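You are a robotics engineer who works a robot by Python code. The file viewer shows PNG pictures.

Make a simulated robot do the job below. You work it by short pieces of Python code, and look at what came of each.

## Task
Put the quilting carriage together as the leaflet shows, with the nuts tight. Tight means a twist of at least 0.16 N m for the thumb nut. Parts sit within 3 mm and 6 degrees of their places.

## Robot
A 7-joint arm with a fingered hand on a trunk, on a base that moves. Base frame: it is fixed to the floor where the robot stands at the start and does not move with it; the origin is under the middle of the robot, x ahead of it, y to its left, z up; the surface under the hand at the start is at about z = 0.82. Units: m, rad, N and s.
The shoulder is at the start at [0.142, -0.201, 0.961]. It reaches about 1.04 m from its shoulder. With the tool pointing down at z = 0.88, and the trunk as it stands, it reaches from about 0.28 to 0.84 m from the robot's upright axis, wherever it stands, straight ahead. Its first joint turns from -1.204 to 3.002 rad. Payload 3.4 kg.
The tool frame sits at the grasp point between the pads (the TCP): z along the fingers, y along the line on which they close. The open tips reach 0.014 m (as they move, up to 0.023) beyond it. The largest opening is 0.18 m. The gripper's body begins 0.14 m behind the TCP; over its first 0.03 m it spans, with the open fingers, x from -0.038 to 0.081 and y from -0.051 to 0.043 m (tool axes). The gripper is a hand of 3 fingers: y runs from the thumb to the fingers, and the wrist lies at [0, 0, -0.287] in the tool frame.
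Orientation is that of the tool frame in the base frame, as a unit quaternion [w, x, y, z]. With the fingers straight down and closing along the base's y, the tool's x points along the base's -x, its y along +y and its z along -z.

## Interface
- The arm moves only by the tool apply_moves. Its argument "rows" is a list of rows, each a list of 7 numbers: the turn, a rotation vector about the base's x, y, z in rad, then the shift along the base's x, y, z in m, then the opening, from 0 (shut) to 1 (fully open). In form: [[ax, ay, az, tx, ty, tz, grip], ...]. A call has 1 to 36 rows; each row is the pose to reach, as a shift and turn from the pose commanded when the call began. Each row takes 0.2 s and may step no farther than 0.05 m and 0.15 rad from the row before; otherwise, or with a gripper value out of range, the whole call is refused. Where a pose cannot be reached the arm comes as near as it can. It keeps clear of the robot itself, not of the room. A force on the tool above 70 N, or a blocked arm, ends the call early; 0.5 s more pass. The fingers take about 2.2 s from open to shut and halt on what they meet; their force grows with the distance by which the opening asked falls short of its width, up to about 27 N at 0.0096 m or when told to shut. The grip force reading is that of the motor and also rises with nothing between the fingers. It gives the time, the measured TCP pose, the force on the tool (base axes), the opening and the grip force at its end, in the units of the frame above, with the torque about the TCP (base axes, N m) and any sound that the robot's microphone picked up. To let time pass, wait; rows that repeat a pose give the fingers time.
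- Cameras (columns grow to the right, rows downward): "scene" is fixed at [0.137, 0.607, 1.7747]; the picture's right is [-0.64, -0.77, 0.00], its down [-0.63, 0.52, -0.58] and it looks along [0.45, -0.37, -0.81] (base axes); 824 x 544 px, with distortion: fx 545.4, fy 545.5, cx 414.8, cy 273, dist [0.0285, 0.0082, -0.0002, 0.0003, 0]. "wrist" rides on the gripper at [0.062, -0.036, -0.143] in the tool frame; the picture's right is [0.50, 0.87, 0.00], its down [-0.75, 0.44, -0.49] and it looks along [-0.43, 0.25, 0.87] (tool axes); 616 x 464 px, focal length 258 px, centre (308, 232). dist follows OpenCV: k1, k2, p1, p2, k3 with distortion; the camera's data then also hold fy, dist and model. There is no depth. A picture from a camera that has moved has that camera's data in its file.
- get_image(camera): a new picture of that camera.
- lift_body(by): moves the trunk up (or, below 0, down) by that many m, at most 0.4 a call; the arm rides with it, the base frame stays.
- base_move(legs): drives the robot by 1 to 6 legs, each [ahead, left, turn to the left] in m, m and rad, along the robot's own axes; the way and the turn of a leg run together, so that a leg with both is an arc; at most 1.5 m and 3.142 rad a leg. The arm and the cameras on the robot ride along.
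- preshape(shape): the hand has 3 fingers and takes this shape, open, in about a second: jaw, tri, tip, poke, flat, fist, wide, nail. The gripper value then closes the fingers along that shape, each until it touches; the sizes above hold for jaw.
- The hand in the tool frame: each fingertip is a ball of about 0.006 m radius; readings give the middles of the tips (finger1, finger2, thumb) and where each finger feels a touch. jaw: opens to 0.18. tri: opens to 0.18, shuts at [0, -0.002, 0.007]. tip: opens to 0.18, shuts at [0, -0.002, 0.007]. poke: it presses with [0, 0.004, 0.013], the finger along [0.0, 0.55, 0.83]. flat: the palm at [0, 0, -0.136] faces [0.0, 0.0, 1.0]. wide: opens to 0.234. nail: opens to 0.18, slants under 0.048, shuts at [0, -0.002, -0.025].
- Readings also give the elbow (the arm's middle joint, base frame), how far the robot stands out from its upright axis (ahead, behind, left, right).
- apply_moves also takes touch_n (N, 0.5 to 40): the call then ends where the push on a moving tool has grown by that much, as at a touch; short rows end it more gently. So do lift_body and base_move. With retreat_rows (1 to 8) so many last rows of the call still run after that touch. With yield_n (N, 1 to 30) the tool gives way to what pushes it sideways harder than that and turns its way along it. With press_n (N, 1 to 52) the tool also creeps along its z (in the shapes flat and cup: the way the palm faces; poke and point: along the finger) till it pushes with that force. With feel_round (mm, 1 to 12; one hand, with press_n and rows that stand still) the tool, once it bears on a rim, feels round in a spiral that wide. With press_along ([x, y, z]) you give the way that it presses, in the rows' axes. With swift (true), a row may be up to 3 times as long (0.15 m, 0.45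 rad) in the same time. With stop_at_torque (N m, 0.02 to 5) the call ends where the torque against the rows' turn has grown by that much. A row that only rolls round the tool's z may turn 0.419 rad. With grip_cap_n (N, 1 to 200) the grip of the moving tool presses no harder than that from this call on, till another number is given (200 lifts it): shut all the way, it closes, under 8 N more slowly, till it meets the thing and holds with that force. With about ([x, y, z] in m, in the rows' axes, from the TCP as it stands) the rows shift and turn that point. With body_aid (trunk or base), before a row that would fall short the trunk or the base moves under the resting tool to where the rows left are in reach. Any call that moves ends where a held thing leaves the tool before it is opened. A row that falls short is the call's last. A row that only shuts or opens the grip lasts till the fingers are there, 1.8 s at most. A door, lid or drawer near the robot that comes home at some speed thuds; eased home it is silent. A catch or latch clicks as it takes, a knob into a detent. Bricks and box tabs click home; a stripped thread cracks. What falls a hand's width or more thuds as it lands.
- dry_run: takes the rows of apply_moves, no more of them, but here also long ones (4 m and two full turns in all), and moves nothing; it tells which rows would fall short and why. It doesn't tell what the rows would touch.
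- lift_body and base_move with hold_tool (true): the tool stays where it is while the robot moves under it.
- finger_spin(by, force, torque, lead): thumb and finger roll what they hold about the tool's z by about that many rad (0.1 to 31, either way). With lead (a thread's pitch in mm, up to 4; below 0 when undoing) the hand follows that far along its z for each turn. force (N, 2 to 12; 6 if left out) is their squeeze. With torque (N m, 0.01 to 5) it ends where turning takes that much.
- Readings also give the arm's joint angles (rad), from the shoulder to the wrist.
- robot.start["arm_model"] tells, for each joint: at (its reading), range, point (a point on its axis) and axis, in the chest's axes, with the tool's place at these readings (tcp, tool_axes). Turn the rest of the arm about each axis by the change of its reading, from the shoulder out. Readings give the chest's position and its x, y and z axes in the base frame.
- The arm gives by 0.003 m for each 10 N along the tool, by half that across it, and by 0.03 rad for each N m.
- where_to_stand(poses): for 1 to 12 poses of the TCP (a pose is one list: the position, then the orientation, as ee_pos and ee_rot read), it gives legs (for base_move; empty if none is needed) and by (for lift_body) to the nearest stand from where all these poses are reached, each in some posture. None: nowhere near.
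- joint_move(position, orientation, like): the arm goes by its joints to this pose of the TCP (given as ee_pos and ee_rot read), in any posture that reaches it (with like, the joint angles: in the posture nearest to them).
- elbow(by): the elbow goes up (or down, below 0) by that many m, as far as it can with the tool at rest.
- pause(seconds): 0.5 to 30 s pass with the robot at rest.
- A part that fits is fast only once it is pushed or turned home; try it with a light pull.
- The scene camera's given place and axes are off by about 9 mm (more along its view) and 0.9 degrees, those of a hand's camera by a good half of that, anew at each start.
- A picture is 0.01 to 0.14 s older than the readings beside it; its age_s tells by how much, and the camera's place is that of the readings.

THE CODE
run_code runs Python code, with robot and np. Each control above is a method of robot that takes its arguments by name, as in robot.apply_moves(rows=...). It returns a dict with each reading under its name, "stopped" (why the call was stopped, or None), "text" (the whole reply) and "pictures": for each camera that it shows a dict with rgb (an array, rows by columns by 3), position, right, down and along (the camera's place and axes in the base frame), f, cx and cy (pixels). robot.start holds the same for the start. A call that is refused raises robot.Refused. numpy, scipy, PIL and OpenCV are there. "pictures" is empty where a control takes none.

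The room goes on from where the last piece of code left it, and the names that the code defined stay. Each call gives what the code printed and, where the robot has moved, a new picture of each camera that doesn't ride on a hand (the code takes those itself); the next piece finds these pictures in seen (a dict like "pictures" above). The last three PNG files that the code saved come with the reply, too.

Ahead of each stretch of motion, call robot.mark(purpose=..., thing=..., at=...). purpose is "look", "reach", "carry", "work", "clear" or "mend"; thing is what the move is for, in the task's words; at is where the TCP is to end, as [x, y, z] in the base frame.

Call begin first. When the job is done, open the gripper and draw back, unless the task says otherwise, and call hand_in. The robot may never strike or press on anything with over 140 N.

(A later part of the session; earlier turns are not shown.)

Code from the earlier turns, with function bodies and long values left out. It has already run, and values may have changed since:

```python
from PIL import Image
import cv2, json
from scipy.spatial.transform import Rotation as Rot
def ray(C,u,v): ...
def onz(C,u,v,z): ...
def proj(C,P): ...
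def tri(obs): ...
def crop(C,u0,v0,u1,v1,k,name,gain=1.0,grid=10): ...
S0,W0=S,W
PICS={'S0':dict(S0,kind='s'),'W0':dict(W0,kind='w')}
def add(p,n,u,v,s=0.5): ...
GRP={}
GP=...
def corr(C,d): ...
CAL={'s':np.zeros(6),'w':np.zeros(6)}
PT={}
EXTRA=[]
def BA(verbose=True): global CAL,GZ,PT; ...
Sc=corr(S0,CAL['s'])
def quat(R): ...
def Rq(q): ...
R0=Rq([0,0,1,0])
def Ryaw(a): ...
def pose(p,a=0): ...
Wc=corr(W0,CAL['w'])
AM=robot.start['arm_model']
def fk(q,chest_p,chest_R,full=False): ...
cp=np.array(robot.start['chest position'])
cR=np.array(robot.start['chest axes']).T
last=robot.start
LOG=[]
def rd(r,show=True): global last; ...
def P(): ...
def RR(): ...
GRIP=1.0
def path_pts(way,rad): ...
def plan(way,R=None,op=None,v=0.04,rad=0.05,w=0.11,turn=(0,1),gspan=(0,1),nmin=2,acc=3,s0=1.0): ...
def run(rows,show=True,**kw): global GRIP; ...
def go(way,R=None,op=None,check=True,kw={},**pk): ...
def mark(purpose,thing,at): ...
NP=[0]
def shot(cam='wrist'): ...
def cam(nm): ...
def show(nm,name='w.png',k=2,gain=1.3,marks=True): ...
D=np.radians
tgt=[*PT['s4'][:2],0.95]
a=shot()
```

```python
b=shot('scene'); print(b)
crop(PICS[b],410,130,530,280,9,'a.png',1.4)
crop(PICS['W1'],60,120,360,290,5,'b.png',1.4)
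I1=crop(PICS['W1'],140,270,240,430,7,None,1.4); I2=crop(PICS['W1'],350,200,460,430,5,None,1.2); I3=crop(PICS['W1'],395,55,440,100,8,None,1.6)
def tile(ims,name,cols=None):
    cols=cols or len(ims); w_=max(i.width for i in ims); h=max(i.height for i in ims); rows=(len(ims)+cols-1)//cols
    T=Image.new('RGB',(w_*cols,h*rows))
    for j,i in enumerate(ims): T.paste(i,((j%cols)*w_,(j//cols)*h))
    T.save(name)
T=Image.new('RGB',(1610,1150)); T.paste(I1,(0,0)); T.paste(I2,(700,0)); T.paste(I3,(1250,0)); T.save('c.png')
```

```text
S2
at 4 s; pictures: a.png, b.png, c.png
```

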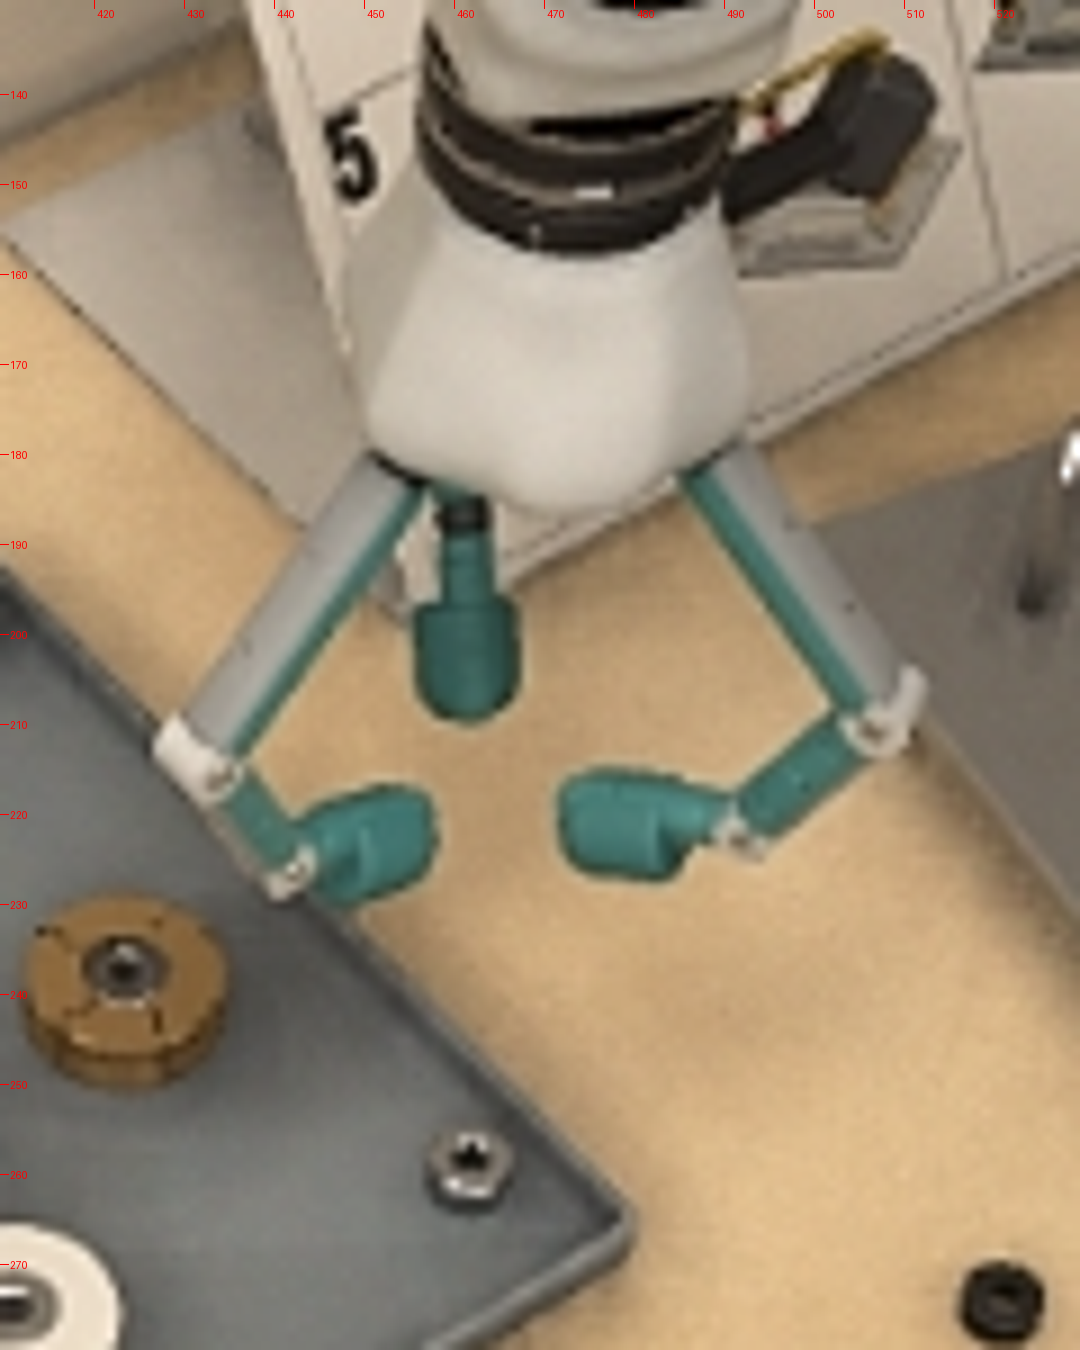

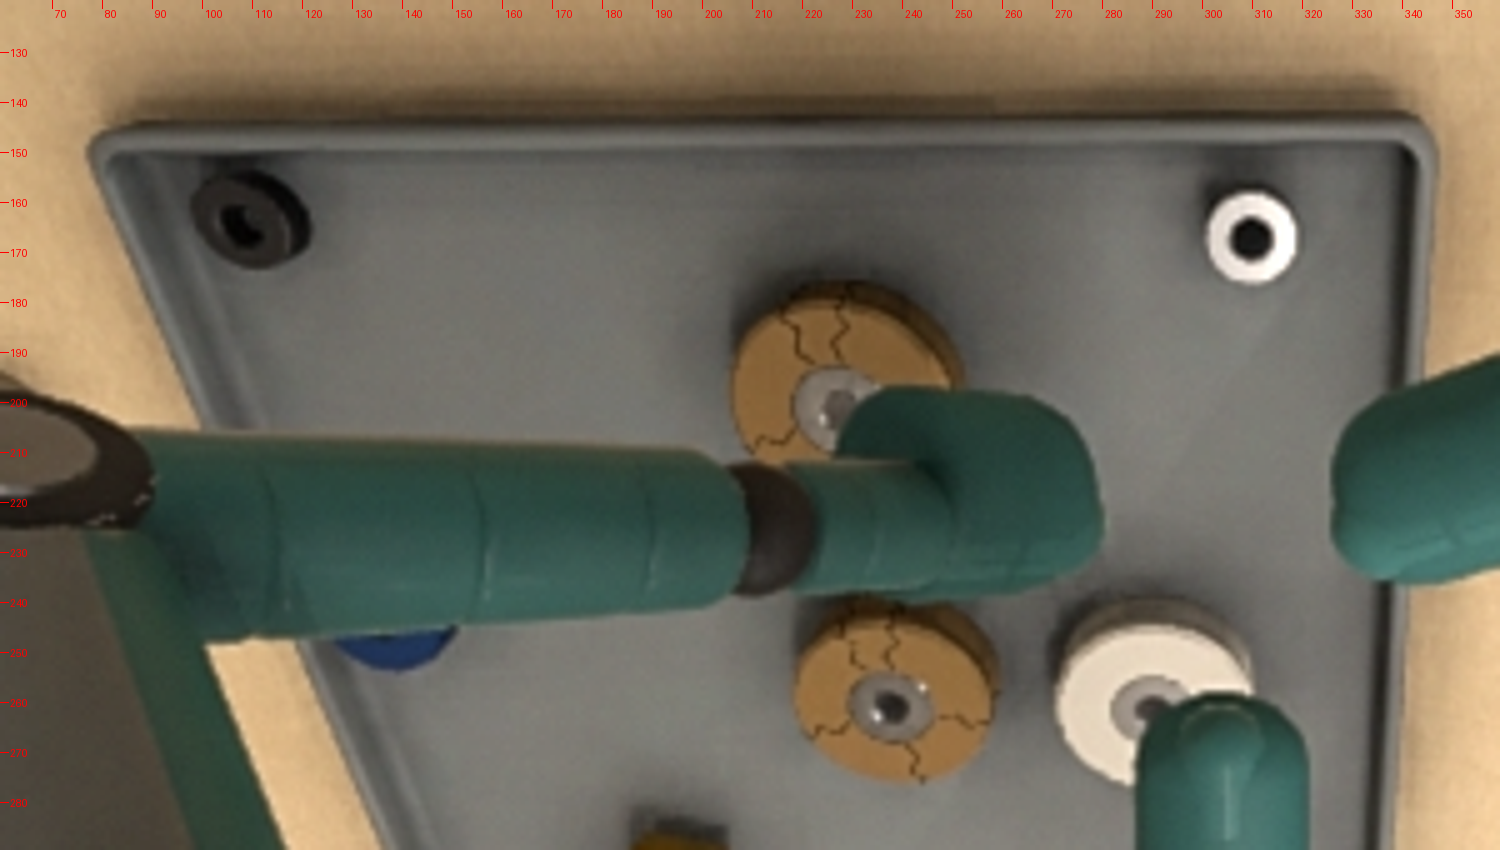

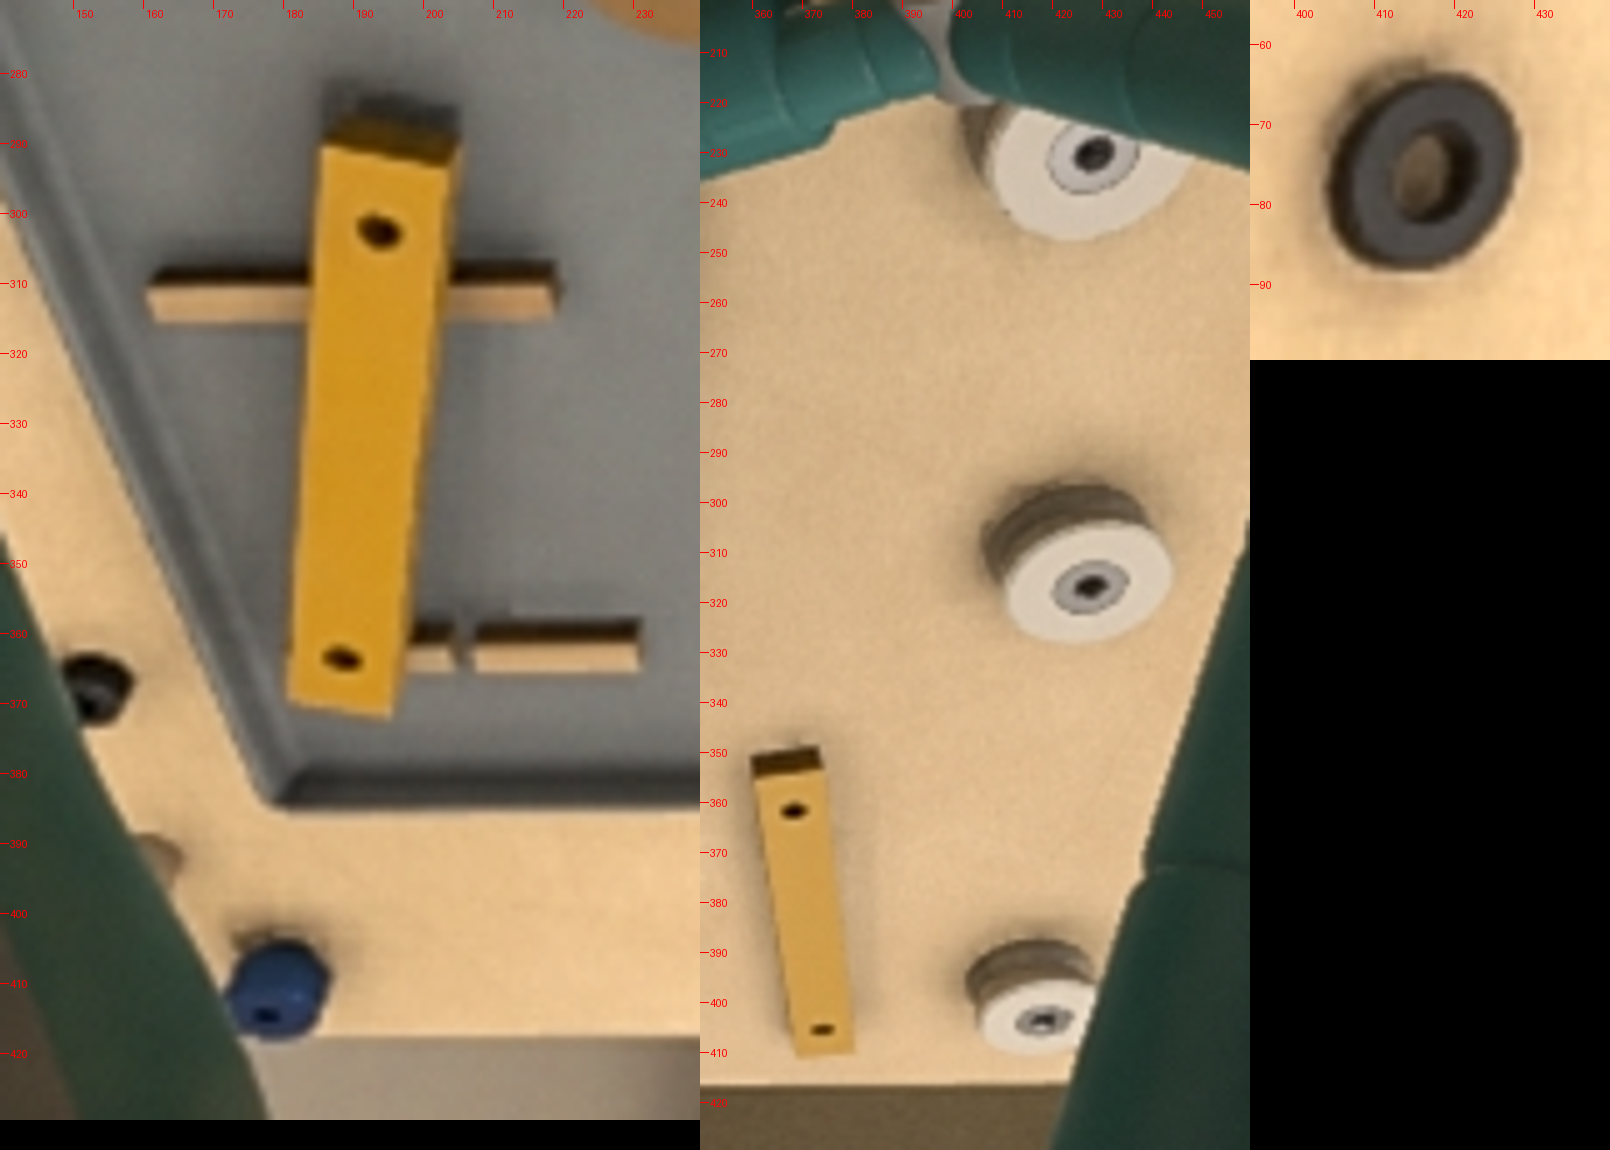

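```python
for n,uv in {'s4':(309.7,167.3),'k2':(108.1,163.7),'o1':(227.1,201.5),'o2':(237.9,260.9),'w4':(290.5,261.9),'b1b':(193.6,302.5),'b1a':(188.4,363.6),'n3':(177.6,414.5),'k4':(152.1,369.9),'w1':(428.3,230.3),'w2':(427.7,316.9),'w3':(418.5,403.5),'b2b':(368.3,361.7),'b2a':(374.1,405.3),'k1':(417.75,75.9)}.items(): add('W1',n,*uv,0.4)
add('W1','leafL',144,50.5,1);add('S0','leafL',456.5,199.3,1);add('W0','leafL',245.5,280.5,1)
add('W1','tNR',343.9,146.5,1);add('S0','tNR',478.3,265.6,1);add('W0','tNR',326.6,240.4,1)
add('W1','tFR',79.5,149.1,1);add('S0','tFR',405,190,1);add('W0','tFR',260.5,321,1)
GRP['tNR']=GRP['tFR']='rim'; GP['rim']=(0.835,0.01)
for g in GP: GP[g]=(GP[g][0],0.012)
sd=BA()
for n in sorted(PT): print(n,PT[n],sd[n])
for a,b in ['AB','BC','CD','DA']: print(a,b,np.linalg.norm(PT[a+'t']-PT[b+'t']))
C=cam('W1')
def dist(C,a,b,z): return np.linalg.norm(onz(C,*a,z)-onz(C,*b,z))
print('spacer dia',dist(C,(300.5,167.3),(319,167.3),GZ['spT']),'hole',dist(C,(305.4,167.3),(314,167.3),GZ['spT']))
print('collar dia',dist(C,(406.7,79),(428.3,73),GZ['co']),'hole',dist(C,(412.4,77.5),(423,74.5),GZ['co']))
print('wheel dia',dist(C,(410.6,318),(443.6,314),GZ['wh']))
print('rim inner',onz(C,310,148.3,GZ['rim']),onz(C,110,150.3,GZ['rim']),onz(C,342,167,GZ['rim']))
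for t in PICS['W1']['tips']: print(proj(C,PICS['W1']['ee']+PICS['W1']['R']@np.array(t)),proj(cam('S2'),PICS['W1']['ee']+PICS['W1']['R']@np.array(t)))
```

```text
cal {'s': array([ 0.0043, -0.0037,  0.0071, -0.0024,  0.0139, -0.0084]), 'w': array([ 0.0023, -0.0012, -0.0111,  0.0023,  0.0058, -0.0011])} 
sd [0.0037 0.0046 0.0056 0.0038 0.0038 0.0048 0.0019 0.0021 0.003  0.0019 0.0034 0.005 ]
{'bar1': np.float64(0.837), 'bar2': np.float64(0.8238), 'co': np.float64(0.8223), 'coT': np.float64(0.8274), 'nut': np.float64(0.8313), 'nutT': np.float64(0.837), 'plate': np.float64(0.8317), 'rim': np.float64(0.8264), 'sp': np.float64(0.8253), 'spT': np.float64(0.8305), 'stud': np.float64(0.8958), 'wh': np.float64(0.8316), 'whT': np.float64(0.8369)}
rms 0.42015490913517783 bad [('S0', 'At', array([0.1, 2.5]))]
Ab [ 0.5146 -0.1424  0.8317] [0.0022 0.002  0.0035]
At [ 0.5147 -0.1424  0.8959] [0.0022 0.002  0.0034]
Bb [ 0.6498 -0.1763  0.8318] [0.0028 0.0026 0.0035]
Bt [ 0.6498 -0.1763  0.8958] [0.0028 0.0026 0.0034]
Cb [ 0.5842 -0.438   0.8318] [0.0037 0.0034 0.0035]
Ct [ 0.5841 -0.438   0.8958] [0.0037 0.0034 0.0034]
Db [ 0.4486 -0.4037  0.8317] [0.0033 0.003  0.0035]
Dt [ 0.4485 -0.4038  0.8959] [0.0033 0.003  0.0034]
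b1a [0.8273 0.3663 0.837 ] [0.003  0.003  0.0032]
b1b [0.7811 0.2342 0.837 ] [0.0025 0.0025 0.0032]
b2a [0.5118 0.5408 0.8238] [0.0025 0.0026 0.0032]
b2b [0.5298 0.4023 0.8238] [0.0019 0.0021 0.0032]
k1 [ 0.5035 -0.0171  0.8223] [0.0015 0.0015 0.0032]
k2 [0.8218 0.0418 0.8274] [0.003  0.0027 0.0036]
k3 [0.9368 0.174  0.8223] [0.0036 0.0036 0.0032]
k4 [0.9085 0.3998 0.8223] [0.0035 0.0034 0.0032]
leafL [ 0.7505 -0.0533  0.8203] [0.0034 0.0027 0.0052]
n1 [0.8246 0.1374 0.837 ] [0.0094 0.0069 0.012 ]
n2 [0.9666 0.408  0.8312] [0.004  0.0038 0.0033]
n3 [0.8994 0.5305 0.8313] [0.0038 0.0038 0.0033]
n4 [0.643  0.4229 0.837 ] [0.0071 0.0035 0.012 ]
o1 [0.7021 0.0891 0.8369] [0.002  0.0021 0.0032]
o2 [0.7063 0.169  0.8369] [0.002  0.0021 0.0032]
pFL [ 0.7064 -0.1445  0.8317] [0.0031 0.0029 0.0035]
pFR [ 0.6204 -0.4893  0.8317] [0.0044 0.0046 0.0035]
pNL [ 0.476  -0.0872  0.8317] [0.0021 0.002  0.0035]
pNR [ 0.39   -0.432   0.8317] [0.0038 0.0039 0.0035]
s1 [0.9074 0.0834 0.8253] [0.0033 0.0032 0.0035]
s2 [0.9315 0.2234 0.8253] [0.0037 0.0035 0.0035]
s3 [0.9237 0.4782 0.8253] [0.0041 0.0038 0.0035]
s4 [0.609  0.0591 0.8305] [0.0016 0.0017 0.0034]
tFR [0.845  0.0252 0.8264] [0.0034 0.0029 0.0037]
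tNR [0.5728 0.0412 0.8264] [0.0017 0.0018 0.0037]
w1 [0.4719 0.1442 0.8316] [0.0011 0.0012 0.0031]
w2 [0.4496 0.2915 0.8316] [0.0014 0.0016 0.0031]
w3 [0.4301 0.5254 0.8316] [0.0023 0.0025 0.0031]
w4 [0.6407 0.175  0.8369] [0.0017 0.0018 0.0032]
A B 0.13933144936732528
B C 0.26984963866208733
C D 0.13987639368092136
D A 0.2695844074959353
spacer dia 0.019558750963153463 hole 0.009092160724915475
collar dia 0.019724054416589757 hole 0.009680378971570312
wheel dia 0.04746698464358773
rim inner [0.6075 0.0406 0.8264] [0.8144 0.0287 0.8264] [0.5744 0.0623 0.8264]
[339.2867 225.6625] [475.793  216.2538]
[306.031  272.7251] [456.7437 217.4785]
[271.821 224.416] [463.8222 204.6456]
at 4 s; pictures: none, as the robot has not moved
```

```python
ee=PICS['W1']['ee'];Rt=PICS['W1']['R']
def inplane(C,u,v,az,off,ee,Rt):
    er=Rt@np.array([np.cos(az),np.sin(az),0]); et=Rt@np.array([-np.sin(az),np.cos(az),0])
    d=ray(C,u,v); p=C['position']; t=(off-(p-ee)@et)/(d@et); X=p+t*d-ee
    return np.round([X@er,X@Rt[:,2]],4)
C2=cam('S2')
for nm,uv,off in [('PIP',(506.5,210.5),0.007),('DIP',(491.3,222),0.006),('tipend',(471.5,220),0),('padbase',(484,221.5),0),('low',(483,227.5),0),('low2',(475,226.5),0),('up',(477,214.7),0)]:
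    print(nm,inplane(C2,*uv,D(30),off,ee,Rt))
C=cam('W1')
for nm,uv,off in [('PIP',(510,210),-0.007),('DIP',(400,192),-0.006),('tipend',(325.5,222),0),('padbase',(370,210),0),('a',(360,190),0),('b',(338,236),0)]:
    print(nm,inplane(C,*uv,D(30),off,ee,Rt))
crop(PICS['W1'],215,180,410,310,8,'b.png',2.0)
I1=crop(PICS['W0'],115,115,190,190,9,None,2.0);I2=crop(PICS['W0'],420,115,495,190,9,None,2.0);I3=crop(PICS['W0'],270,295,345,370,9,None,2.0); tile([I1,I2,I3],'c.png',2)
```

```text
PIP [ 0.0783 -0.0751]
DIP [ 0.0546 -0.0302]
tipend [ 0.0141 -0.0096]
padbase [ 0.0392 -0.0176]
low [0.0393 0.0004]
low2 [0.0231 0.0055]
up [ 0.0234 -0.0297]
PIP [ 0.0772 -0.0783]
DIP [ 0.0563 -0.0329]
tipend [ 0.014  -0.0135]
padbase [ 0.04   -0.0247]
a [0.0402 0.0058]
b [ 0.0197 -0.035 ]
at 4 s; pictures: b.png, c.png
```

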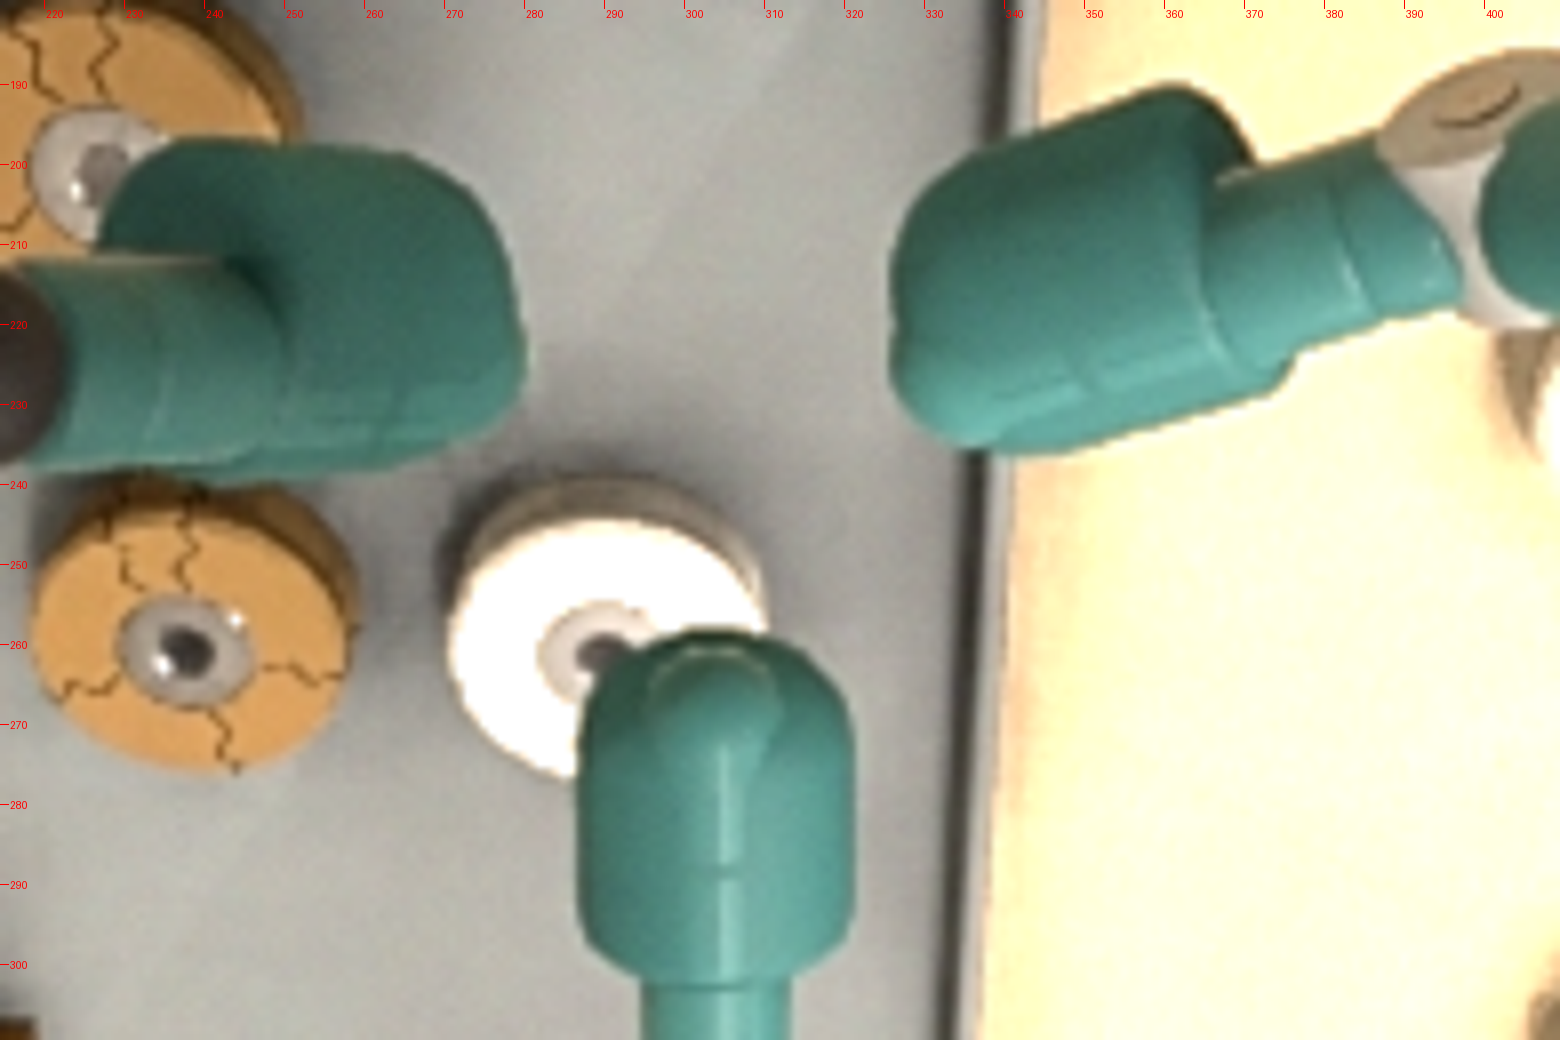

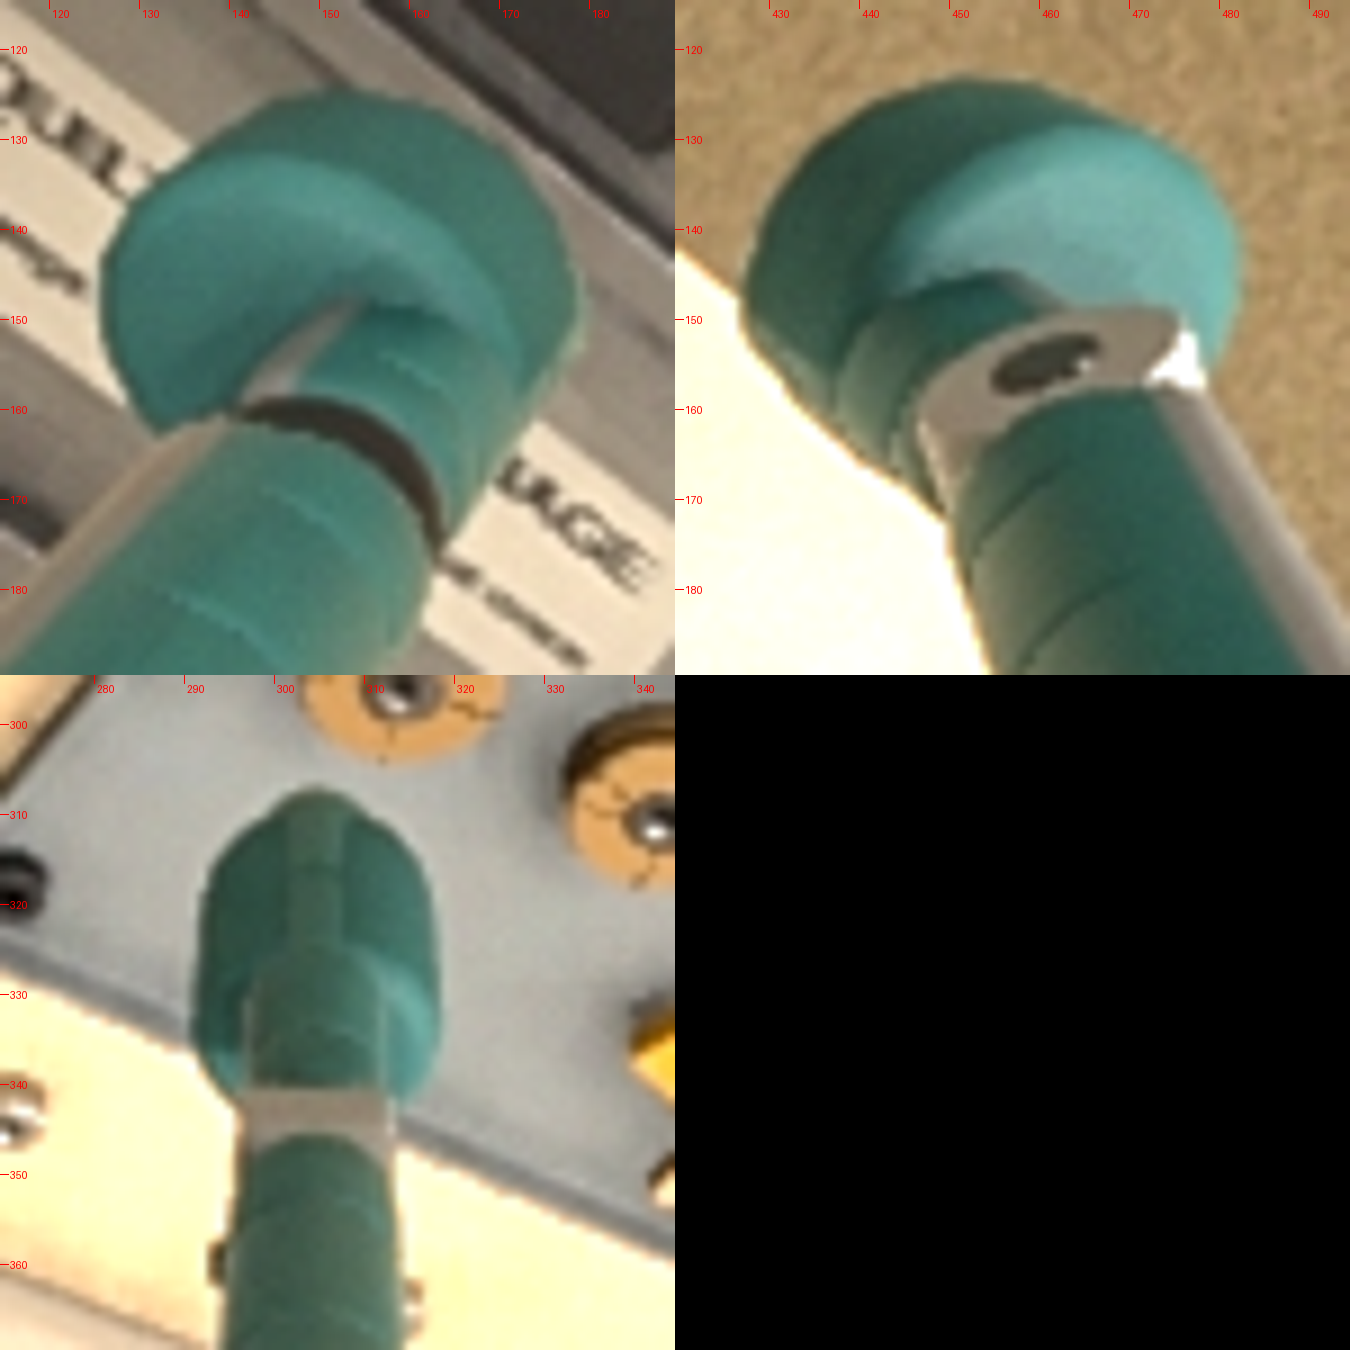

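```python
TOOLOBS=[]  # (pic, tool point, u, v, sigma)
t1=PICS['W1']['tips']
TOOLOBS+= [('W1',t1[0],336.4,224.5,1.2),('W1',t1[1],303.8,268.8,1.2),('W1',t1[2],269.3,224.5,1.2),('W0',robot.start['fingertips'][1],304.6,314.5,1.0)]
PICS['W0']['ee']=np.array(robot.start['ee_pos']);PICS['W0']['R']=R0
def toolres(P_,gz,cal):
    return np.concatenate([(proj(corr(PICS[p],cal['w']),PICS[p]['ee']+PICS[p]['R']@np.array(t))-[u,v])/s for p,t,u,v,s in TOOLOBS])
EXTRA[:]=[toolres]
sd=BA(); print(toolres(None,None,CAL))
print(PT['s4'],PT['k2'],PT['tNR'],PT['tFR'])
C=cam('W1')
def height(C,top,bot,ztop):
    X=onz(C,*top,ztop); zs=np.linspace(ztop-0.04,ztop,401); e=[np.linalg.norm(proj(C,[X[0],X[1],z])-bot) for z in zs]; i=np.argmin(e); return round(ztop-zs[i],4),round(e[i],1)
print('bar2',height(C,(374,353.3),(373.3,348.6),GZ['bar2']),'bar1',height(C,(203.4,293.3),(205.2,288.3),GZ['bar1']))
print('wheel',height(C,(428.5,303.3),(424.5,296),GZ['wh']))
print('bar width',dist(C,(185.3,290),(203.4,293.3),GZ['bar1']),'len',dist(C,(185.3,290),(180.2,369.8),GZ['bar1']))
print('k2',height(C,(118.3,165),(121.8,164.5),GZ['coT']))
```

```text
cal {'s': array([ 0.0022, -0.0056,  0.0051, -0.0014,  0.0171, -0.0034]), 'w': array([ 0.004 , -0.0003, -0.0155,  0.0023,  0.0022,  0.004 ])} 
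sd [0.0035 0.0046 0.0038 0.0038 0.0033 0.0035 0.0006 0.0005 0.0018 0.0018 0.0024 0.0039]
{'bar1': np.float64(0.8415), 'bar2': np.float64(0.8282), 'co': np.float64(0.8269), 'coT': np.float64(0.8319), 'nut': np.float64(0.8358), 'nutT': np.float64(0.837), 'plate': np.float64(0.8362), 'rim': np.float64(0.8309), 'sp': np.float64(0.8297), 'spT': np.float64(0.835), 'stud': np.float64(0.9002), 'wh': np.float64(0.836), 'whT': np.float64(0.8414)}
rms 0.4218740622312996 bad [('S0', 'At', array([0.1, 2.5]))]
[-0.108  -0.3702  0.5886  1.126   1.2707 -1.0898 -2.3093  0.9083]
[0.6079 0.0578 0.835 ] [0.8205 0.0393 0.8319] [0.5717 0.0402 0.8309] [0.8436 0.0225 0.8309]
bar2 (np.float64(0.0087), np.float64(0.5)) bar1 (np.float64(0.0094), np.float64(0.6))
wheel (np.float64(0.0146), np.float64(0.1))
bar width 0.02380575630857446 len 0.18064383810326873
k2 (np.float64(0.0054), np.float64(0.9))
at 4 s; pictures: none, as the robot has not moved
```

```python
mark('reach','silver spacer',[0.6079,0.0578,0.839])
rd(robot.preshape(shape='tip')); GRIP=1.0
go([[0.6079,0.0578,0.885]],Ryaw(D(56)),op=0.032)
a=shot(); show(a); b=shot('scene'); print(a,b)
crop(PICS[b],410,170,530,290,9,'a.png',1.4)
```

```text
t 5.2 p [0.6133, 0.0622, 0.9514] yaw 55.8 z [ 0.    -0.004 -1.   ] F [-0.3, 0.1, -0.8] T [0.0, 0.04, 0.03] open 0.1776 gf 0.1 stop None
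   tips [[0.0809, 0.0455, 0.0077], [-0.0805, 0.0472, 0.0083], [-0.0001, -0.0951, 0.0083]] q [2.492, 0.216, -1.573, 1.241, -1.145, 1.822, 1.674]
t 7.8 p [0.6087, 0.0593, 0.8854] yaw 55.9 z [-0.     0.004 -1.   ] F [-0.2, 0.0, -0.2] T [0.0, 0.03, -0.01] open 0.0344 gf 1.5 stop None
   tips [[0.0204, 0.0115, 0.0068], [-0.0218, 0.0121, 0.0074], [0.0004, -0.0233, 0.0076]] q [2.466, 0.274, -1.63, 1.396, -1.155, 1.7, 1.733]
   > joints allow a turn about the tool's z of: [1.571, -4.712]
W3 S4
at 8 s; pictures: scene, w.png, a.png
```

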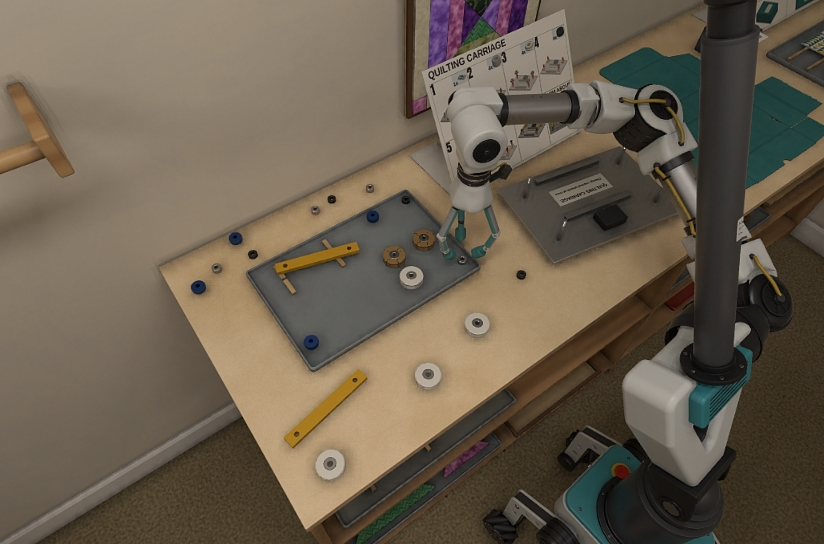

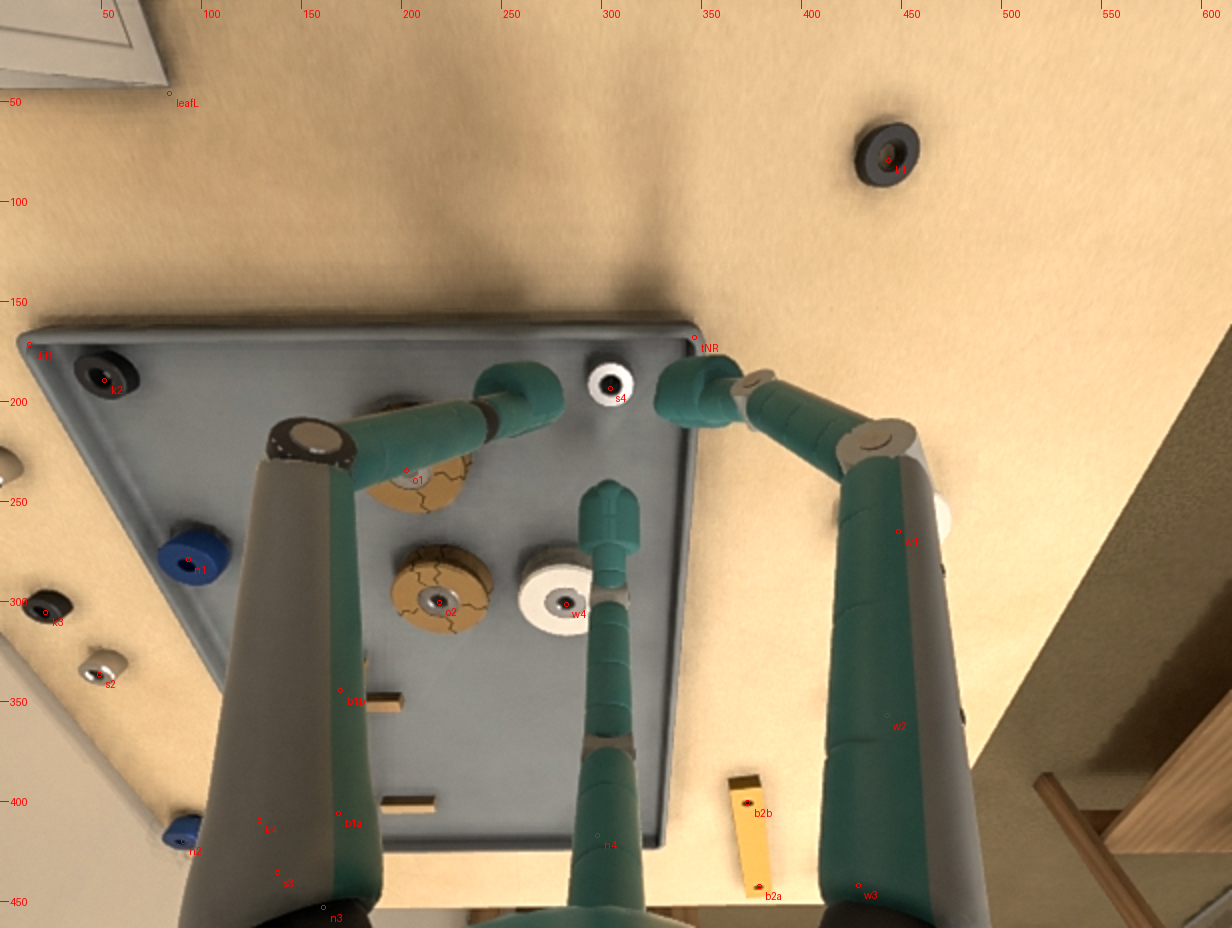

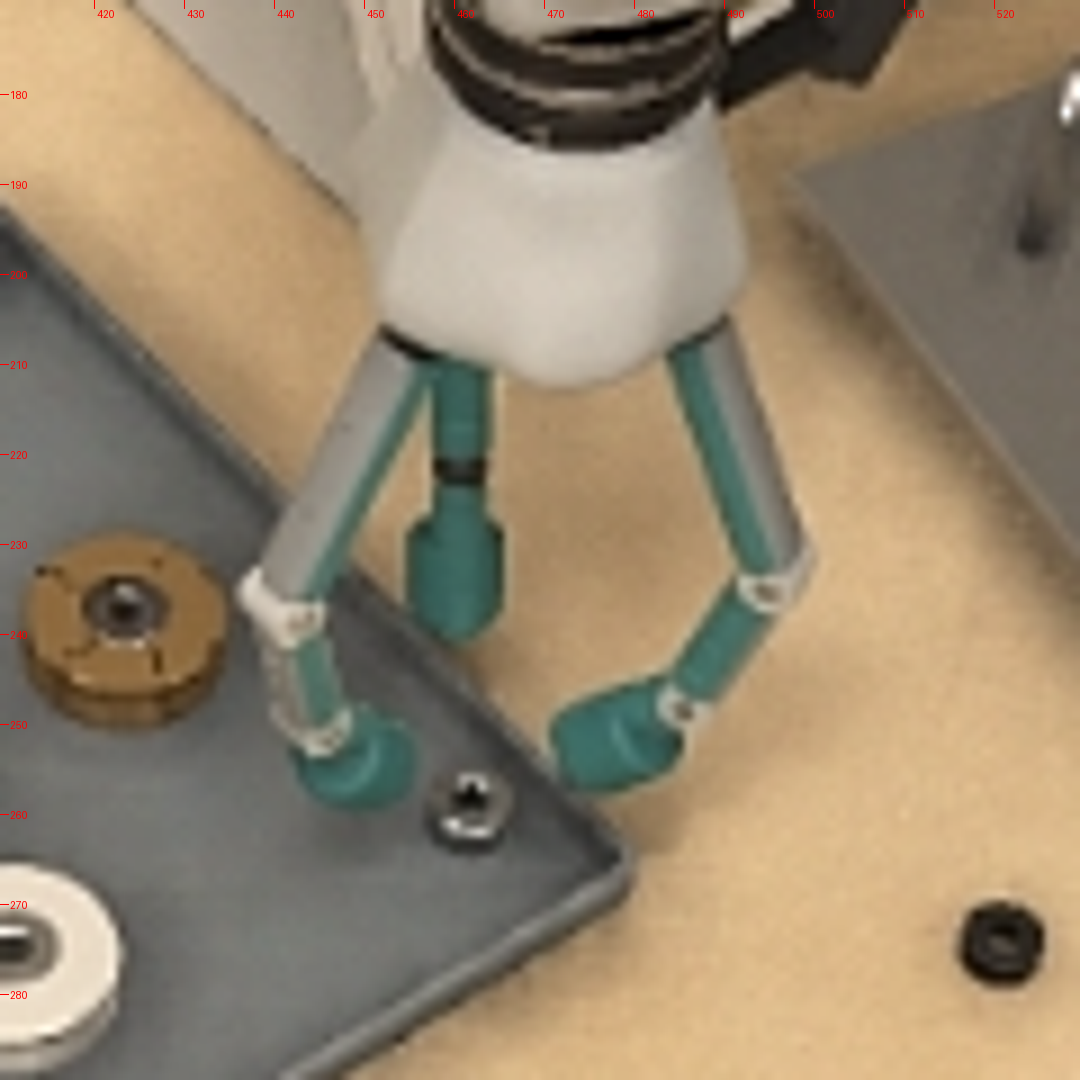

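```python
from scipy.ndimage import gaussian_filter, map_coordinates
from scipy.optimize import minimize
from PIL import ImageDraw
def projN(C,X):
    q=X-C['position']; a=q@C['along']; x=q@C['right']/a; y=q@C['down']/a
    if C.get('dist') is not None:
        k1,k2,p1,p2,k3=C['dist']; r2=x*x+y*y; k=1+k1*r2+k2*r2*r2
        x,y=x*k,y*k
    return np.c_[C['cx']+C['f']*x,C['cy']+C.get('fy',C['f'])*y]
def grads(C,s=0.7):
    im=np.sqrt(C['rgb'].astype(float))
    return [gaussian_filter(im[...,c],s,order=(0,1)) for c in range(3)],[gaussian_filter(im[...,c],s,order=(1,0)) for c in range(3)]
def tealmask(C):
    im=C['rgb'].astype(float); m=(im[...,1]>im[...,0]*1.3+3)&(im[...,1]>im[...,2]*0.95)
    return cv2.dilate(m.astype(np.uint8),np.ones((5,5),np.uint8))
DIM={'s':(0.0098,0.0045,0.010),'k':(0.0098,0.0046,0.007),'w':(0.0238,0.010,0.016),'o':(0.0238,0.010,0.016),'n':(0.0145,0.004,0.016),'b':(0,0.0046,0)}
def ring_curves(C,c,dim,up=np.array([0,0,1.])):
    R_,r_,h=dim; v=C['position']-c; e1=v-up*(v@up); e1/=np.linalg.norm(e1); e2=np.cross(up,e1)
    def arc(r,dz,a0,a1,n):
        t=np.linspace(a0,a1,n); return c+r*(np.outer(np.cos(t),e1)+np.outer(np.sin(t),e2))+dz*up
    cs=[arc(r_,0,0,2*np.pi,40)]
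    if R_>0: cs+=[arc(R_,0,np.pi/2,1.5*np.pi,36),arc(R_,-h,-1.3,1.3,20)]
    return cs
def score(C,G,curves,M=None):
    tot=0
    for X in curves:
        uv=projN(C,X); t=np.gradient(uv,axis=0); n=np.c_[-t[:,1],t[:,0]]; n/=np.linalg.norm(n,axis=1)[:,None]+1e-9
        co=[uv[:,1],uv[:,0]]; g=0
        for c in range(3): g=g+(map_coordinates(G[0][c],co,order=1)*n[:,0]+map_coordinates(G[1][c],co,order=1)*n[:,1])**2
        g=np.sqrt(g)
        if M is not None: g=g*(1-map_coordinates(M.astype(float),co,order=1))
        tot+=np.sum(np.minimum(g,4.0))
    return tot
def overlay(C,curves,half=None,size=420,gain=1.5):
    uv=np.vstack([projN(C,X) for X in curves]); c=(uv.min(0)+uv.max(0))/2; half=half or int(max(14,(uv.max(0)-uv.min(0)).max()/2+8))
    h,w_=C['rgb'].shape[:2]
    u0=int(np.clip(c[0]-half,0,w_-2*half)); v0=int(np.clip(c[1]-half,0,h-2*half)); k=max(2,size//(2*half))
    I=crop(C,u0,v0,u0+2*half,v0+2*half,k,None,gain); d=ImageDraw.Draw(I)
    for u,v in uv:
        x,y=(u-u0+0.5)*k,(v-v0+0.5)*k; d.ellipse([x-1,y-1,x+1,y+1],fill=(255,0,0))
    return I
def fit2(C,c0,cf,rng=0.004,e=(np.array([1.,0,0]),np.array([0,1.,0]))):
    G=grads(C); M=tealmask(C); f=lambda d:-score(C,G,cf(c0+d[0]*e[0]+d[1]*e[1]),M)
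    g=np.linspace(-rng,rng,int(2*rng/0.0006)+1); best=min((f((a,b)),a,b) for a in g for b in g)
    s=minimize(f,best[1:],method='Nelder-Mead',options=dict(xatol=1e-5,initial_simplex=np.array(best[1:])+np.array([[0,0],[3e-4,0],[0,3e-4]])))
    return c0+s.x[0]*e[0]+s.x[1]*e[1]
def fitring(nm,n,rng=0.004,c0=None,dim=None):
    C=cam(nm); dim=dim or DIM[n[0]]; c0=PT[n] if c0 is None else np.array(c0)
    c=fit2(C,c0,lambda c:ring_curves(C,c,dim),rng)
    I=overlay(C,ring_curves(C,c,dim)); ImageDraw.Draw(I).text((30,30),n,fill=(255,255,0))
    print(nm,n,c,'d',np.round((c-c0)[:2]*1000,1),'px',proj(C,c).round(1)); return c,proj(C,c),I
res={n:fitring('W3',n) for n in ['s4','k1','k2','n1','o2','w4','k3','s2','b2a','b2b']}
tile([r[2] for r in res.values()],'a.png',4)
```

```text
W3 s4 [0.6074 0.0563 0.835 ] d [-0.5 -1.6] px [305.  191.7]
W3 k1 [ 0.5012 -0.0188  0.8268] d [-0.8 -1.1] px [445.2  77.6]
W3 k2 [0.8219 0.0381 0.8319] d [ 1.4 -1.1] px [ 49.7 188.4]
W3 n1 [0.8296 0.1359 0.837 ] d [2.5 3.4] px [ 92.8 282.1]
W3 o2 [0.7054 0.1653 0.8414] d [-0.4 -1.8] px [219.4 299.4]
W3 w4 [0.6413 0.1727 0.8414] d [ 1.  -0.8] px [281.5 301. ]
W3 k3 [0.9385 0.1702 0.8269] d [ 2.2 -0.3] px [ 20.3 305.4]
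W3 s2 [0.9328 0.2198 0.8297] d [ 1.5 -0.1] px [ 48.1 336.6]
W3 b2a [0.5138 0.5423 0.8282] d [0.1 2.6] px [378.9 443.2]
W3 b2b [0.5307 0.4024 0.8282] d [-0.1  1.2] px [373.4 401.3]
at 8 s; pictures: a.png
```

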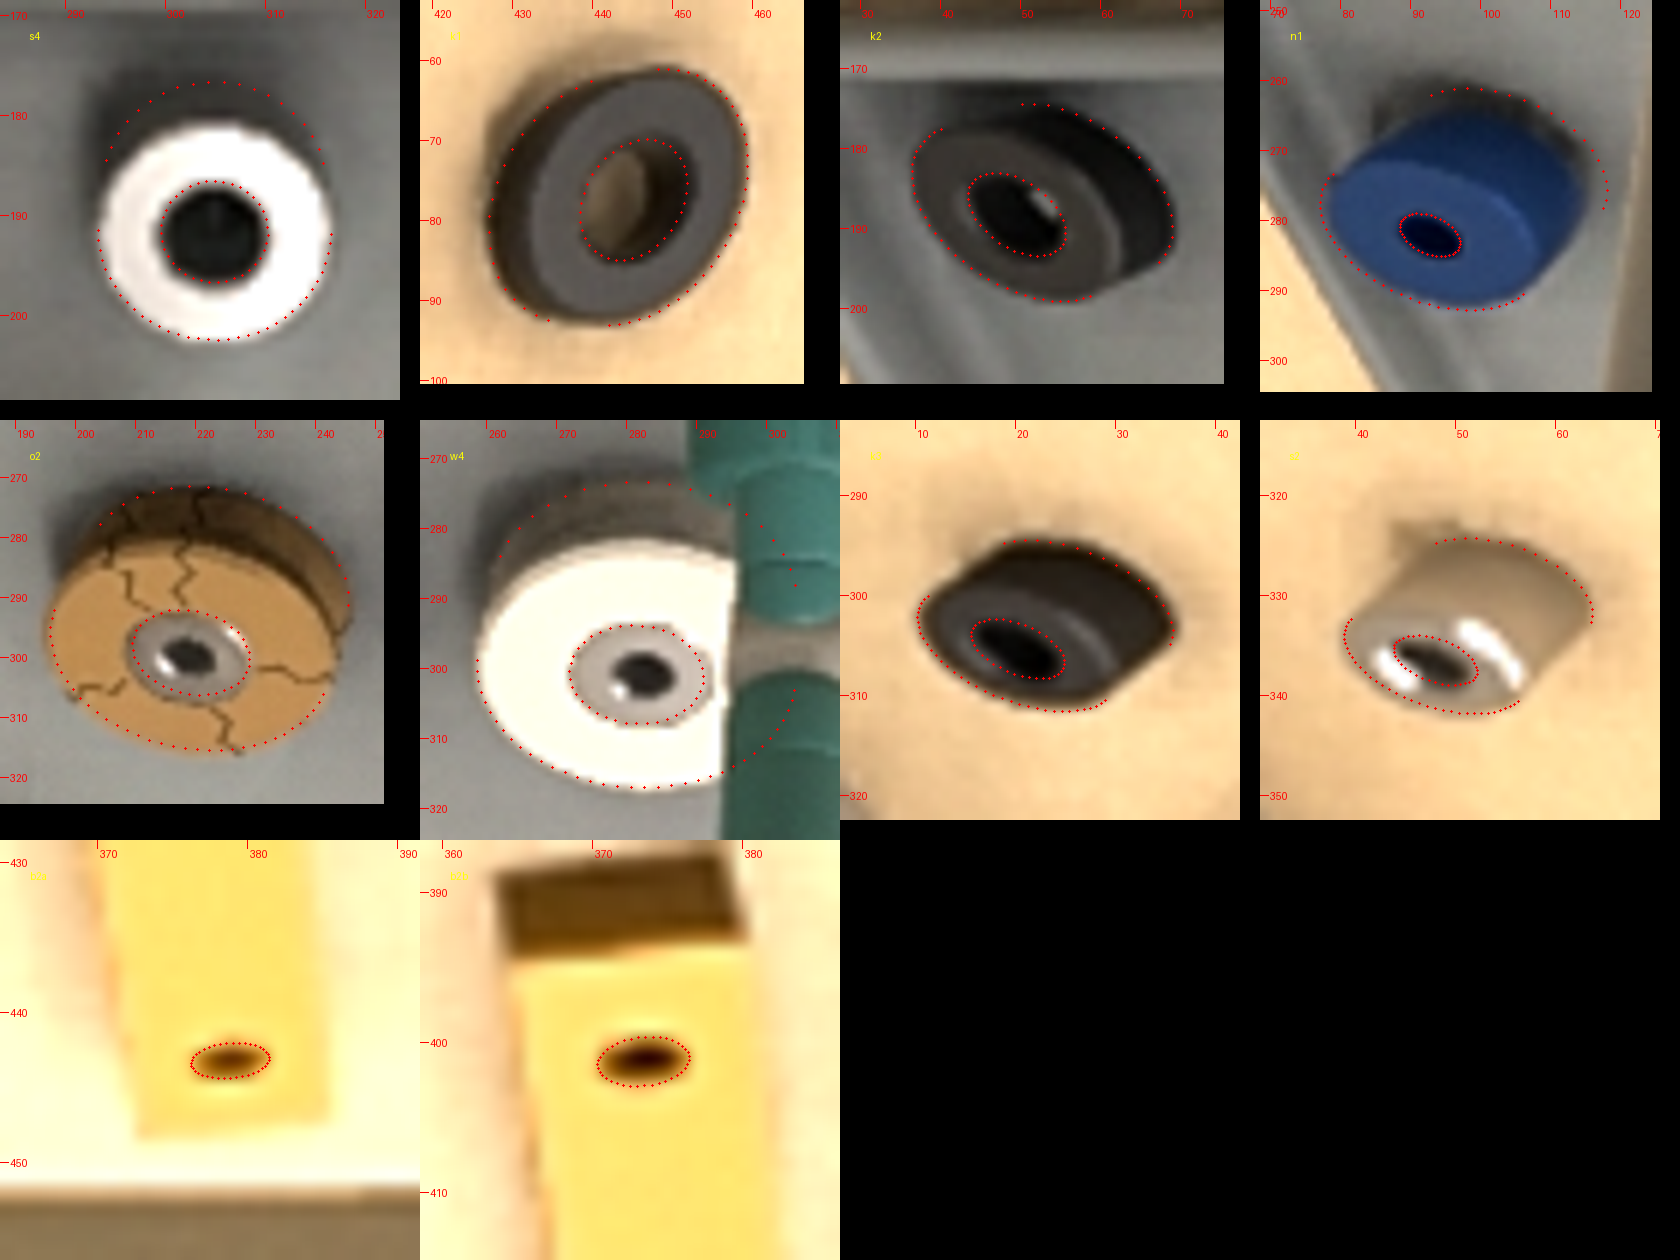

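```python
for n,r in res.items(): add('W3',n,*r[1],0.35)
add('W3','leafL',84,42.5,1); add('W3','n2',89.5,420.5,0.7)
t3=PICS['W3']['tips']
sd=BA()
print(PT['s4'],fitring('W3','s4')[0],PT['tNR'],PT['tFR'])
s4=fitring('W3','s4')[0]
go([[s4[0],s4[1]+0.001,0.8385]],Ryaw(D(56)),op=0.029,v=0.012,kw=dict(touch_n=3))
a=shot(); print(a); crop(PICS[a],230,150,380,300,8,'a.png',1.5)
```

```text
cal {'s': array([ 0.0014, -0.0052,  0.0089, -0.0006,  0.0184, -0.0022]), 'w': array([ 0.004 , -0.0001, -0.0147,  0.003 ,  0.0023,  0.0051])} 
sd [0.0034 0.0043 0.0037 0.0035 0.0032 0.0035 0.0006 0.0005 0.0018 0.0016 0.0023 0.0038]
{'bar1': np.float64(0.8417), 'bar2': np.float64(0.8288), 'co': np.float64(0.8274), 'coT': np.float64(0.8333), 'nut': np.float64(0.836), 'nutT': np.float64(0.8407), 'plate': np.float64(0.8363), 'rim': np.float64(0.8312), 'sp': np.float64(0.8302), 'spT': np.float64(0.8348), 'stud': np.float64(0.9002), 'wh': np.float64(0.8363), 'whT': np.float64(0.8412)}
rms 0.46875428245670275 bad [('S0', 'At', array([0.1, 2.4]))]
W3 s4 [0.6073 0.0565 0.8348] d [-0.2 -0.7] px [305.  191.7]
[0.6075 0.0573 0.8348] [0.6073 0.0565 0.8348] [0.5716 0.0399 0.8312] [0.8425 0.022  0.8312]
W3 s4 [0.6073 0.0565 0.8348] d [-0.2 -0.7] px [305.  191.7]
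t 10.5 p [0.6079, 0.0558, 0.8387] yaw 55.9 z [-0.002  0.008 -1.   ] F [-0.7, -0.2, 0.7] T [0.0, 0.03, 0.0] open 0.0298 gf 0.0 stop stopped in row 6: the force on the tool changed by as much as was asked; the commanded pose now lies on the row's line, as far along as the tool got
   tips [[0.0183, 0.0104, 0.0074], [-0.0183, 0.01, 0.0072], [-0.0007, -0.0207, 0.0069]] q [2.407, 0.297, -1.655, 1.466, -1.203, 1.637, 1.761]
   > touch: [[0.0246, 0.009, 0.0101], -, [0.0015, -0.0228, 0.0145]]
   > joints allow a turn about the tool's z of: [1.571, -4.712]
   > stopped in row 6: the force on the tool changed by as much as was asked; the commanded pose now lies on the row's line, as far along as the tool got
W5
at 11 s; pictures: scene, a.png
```

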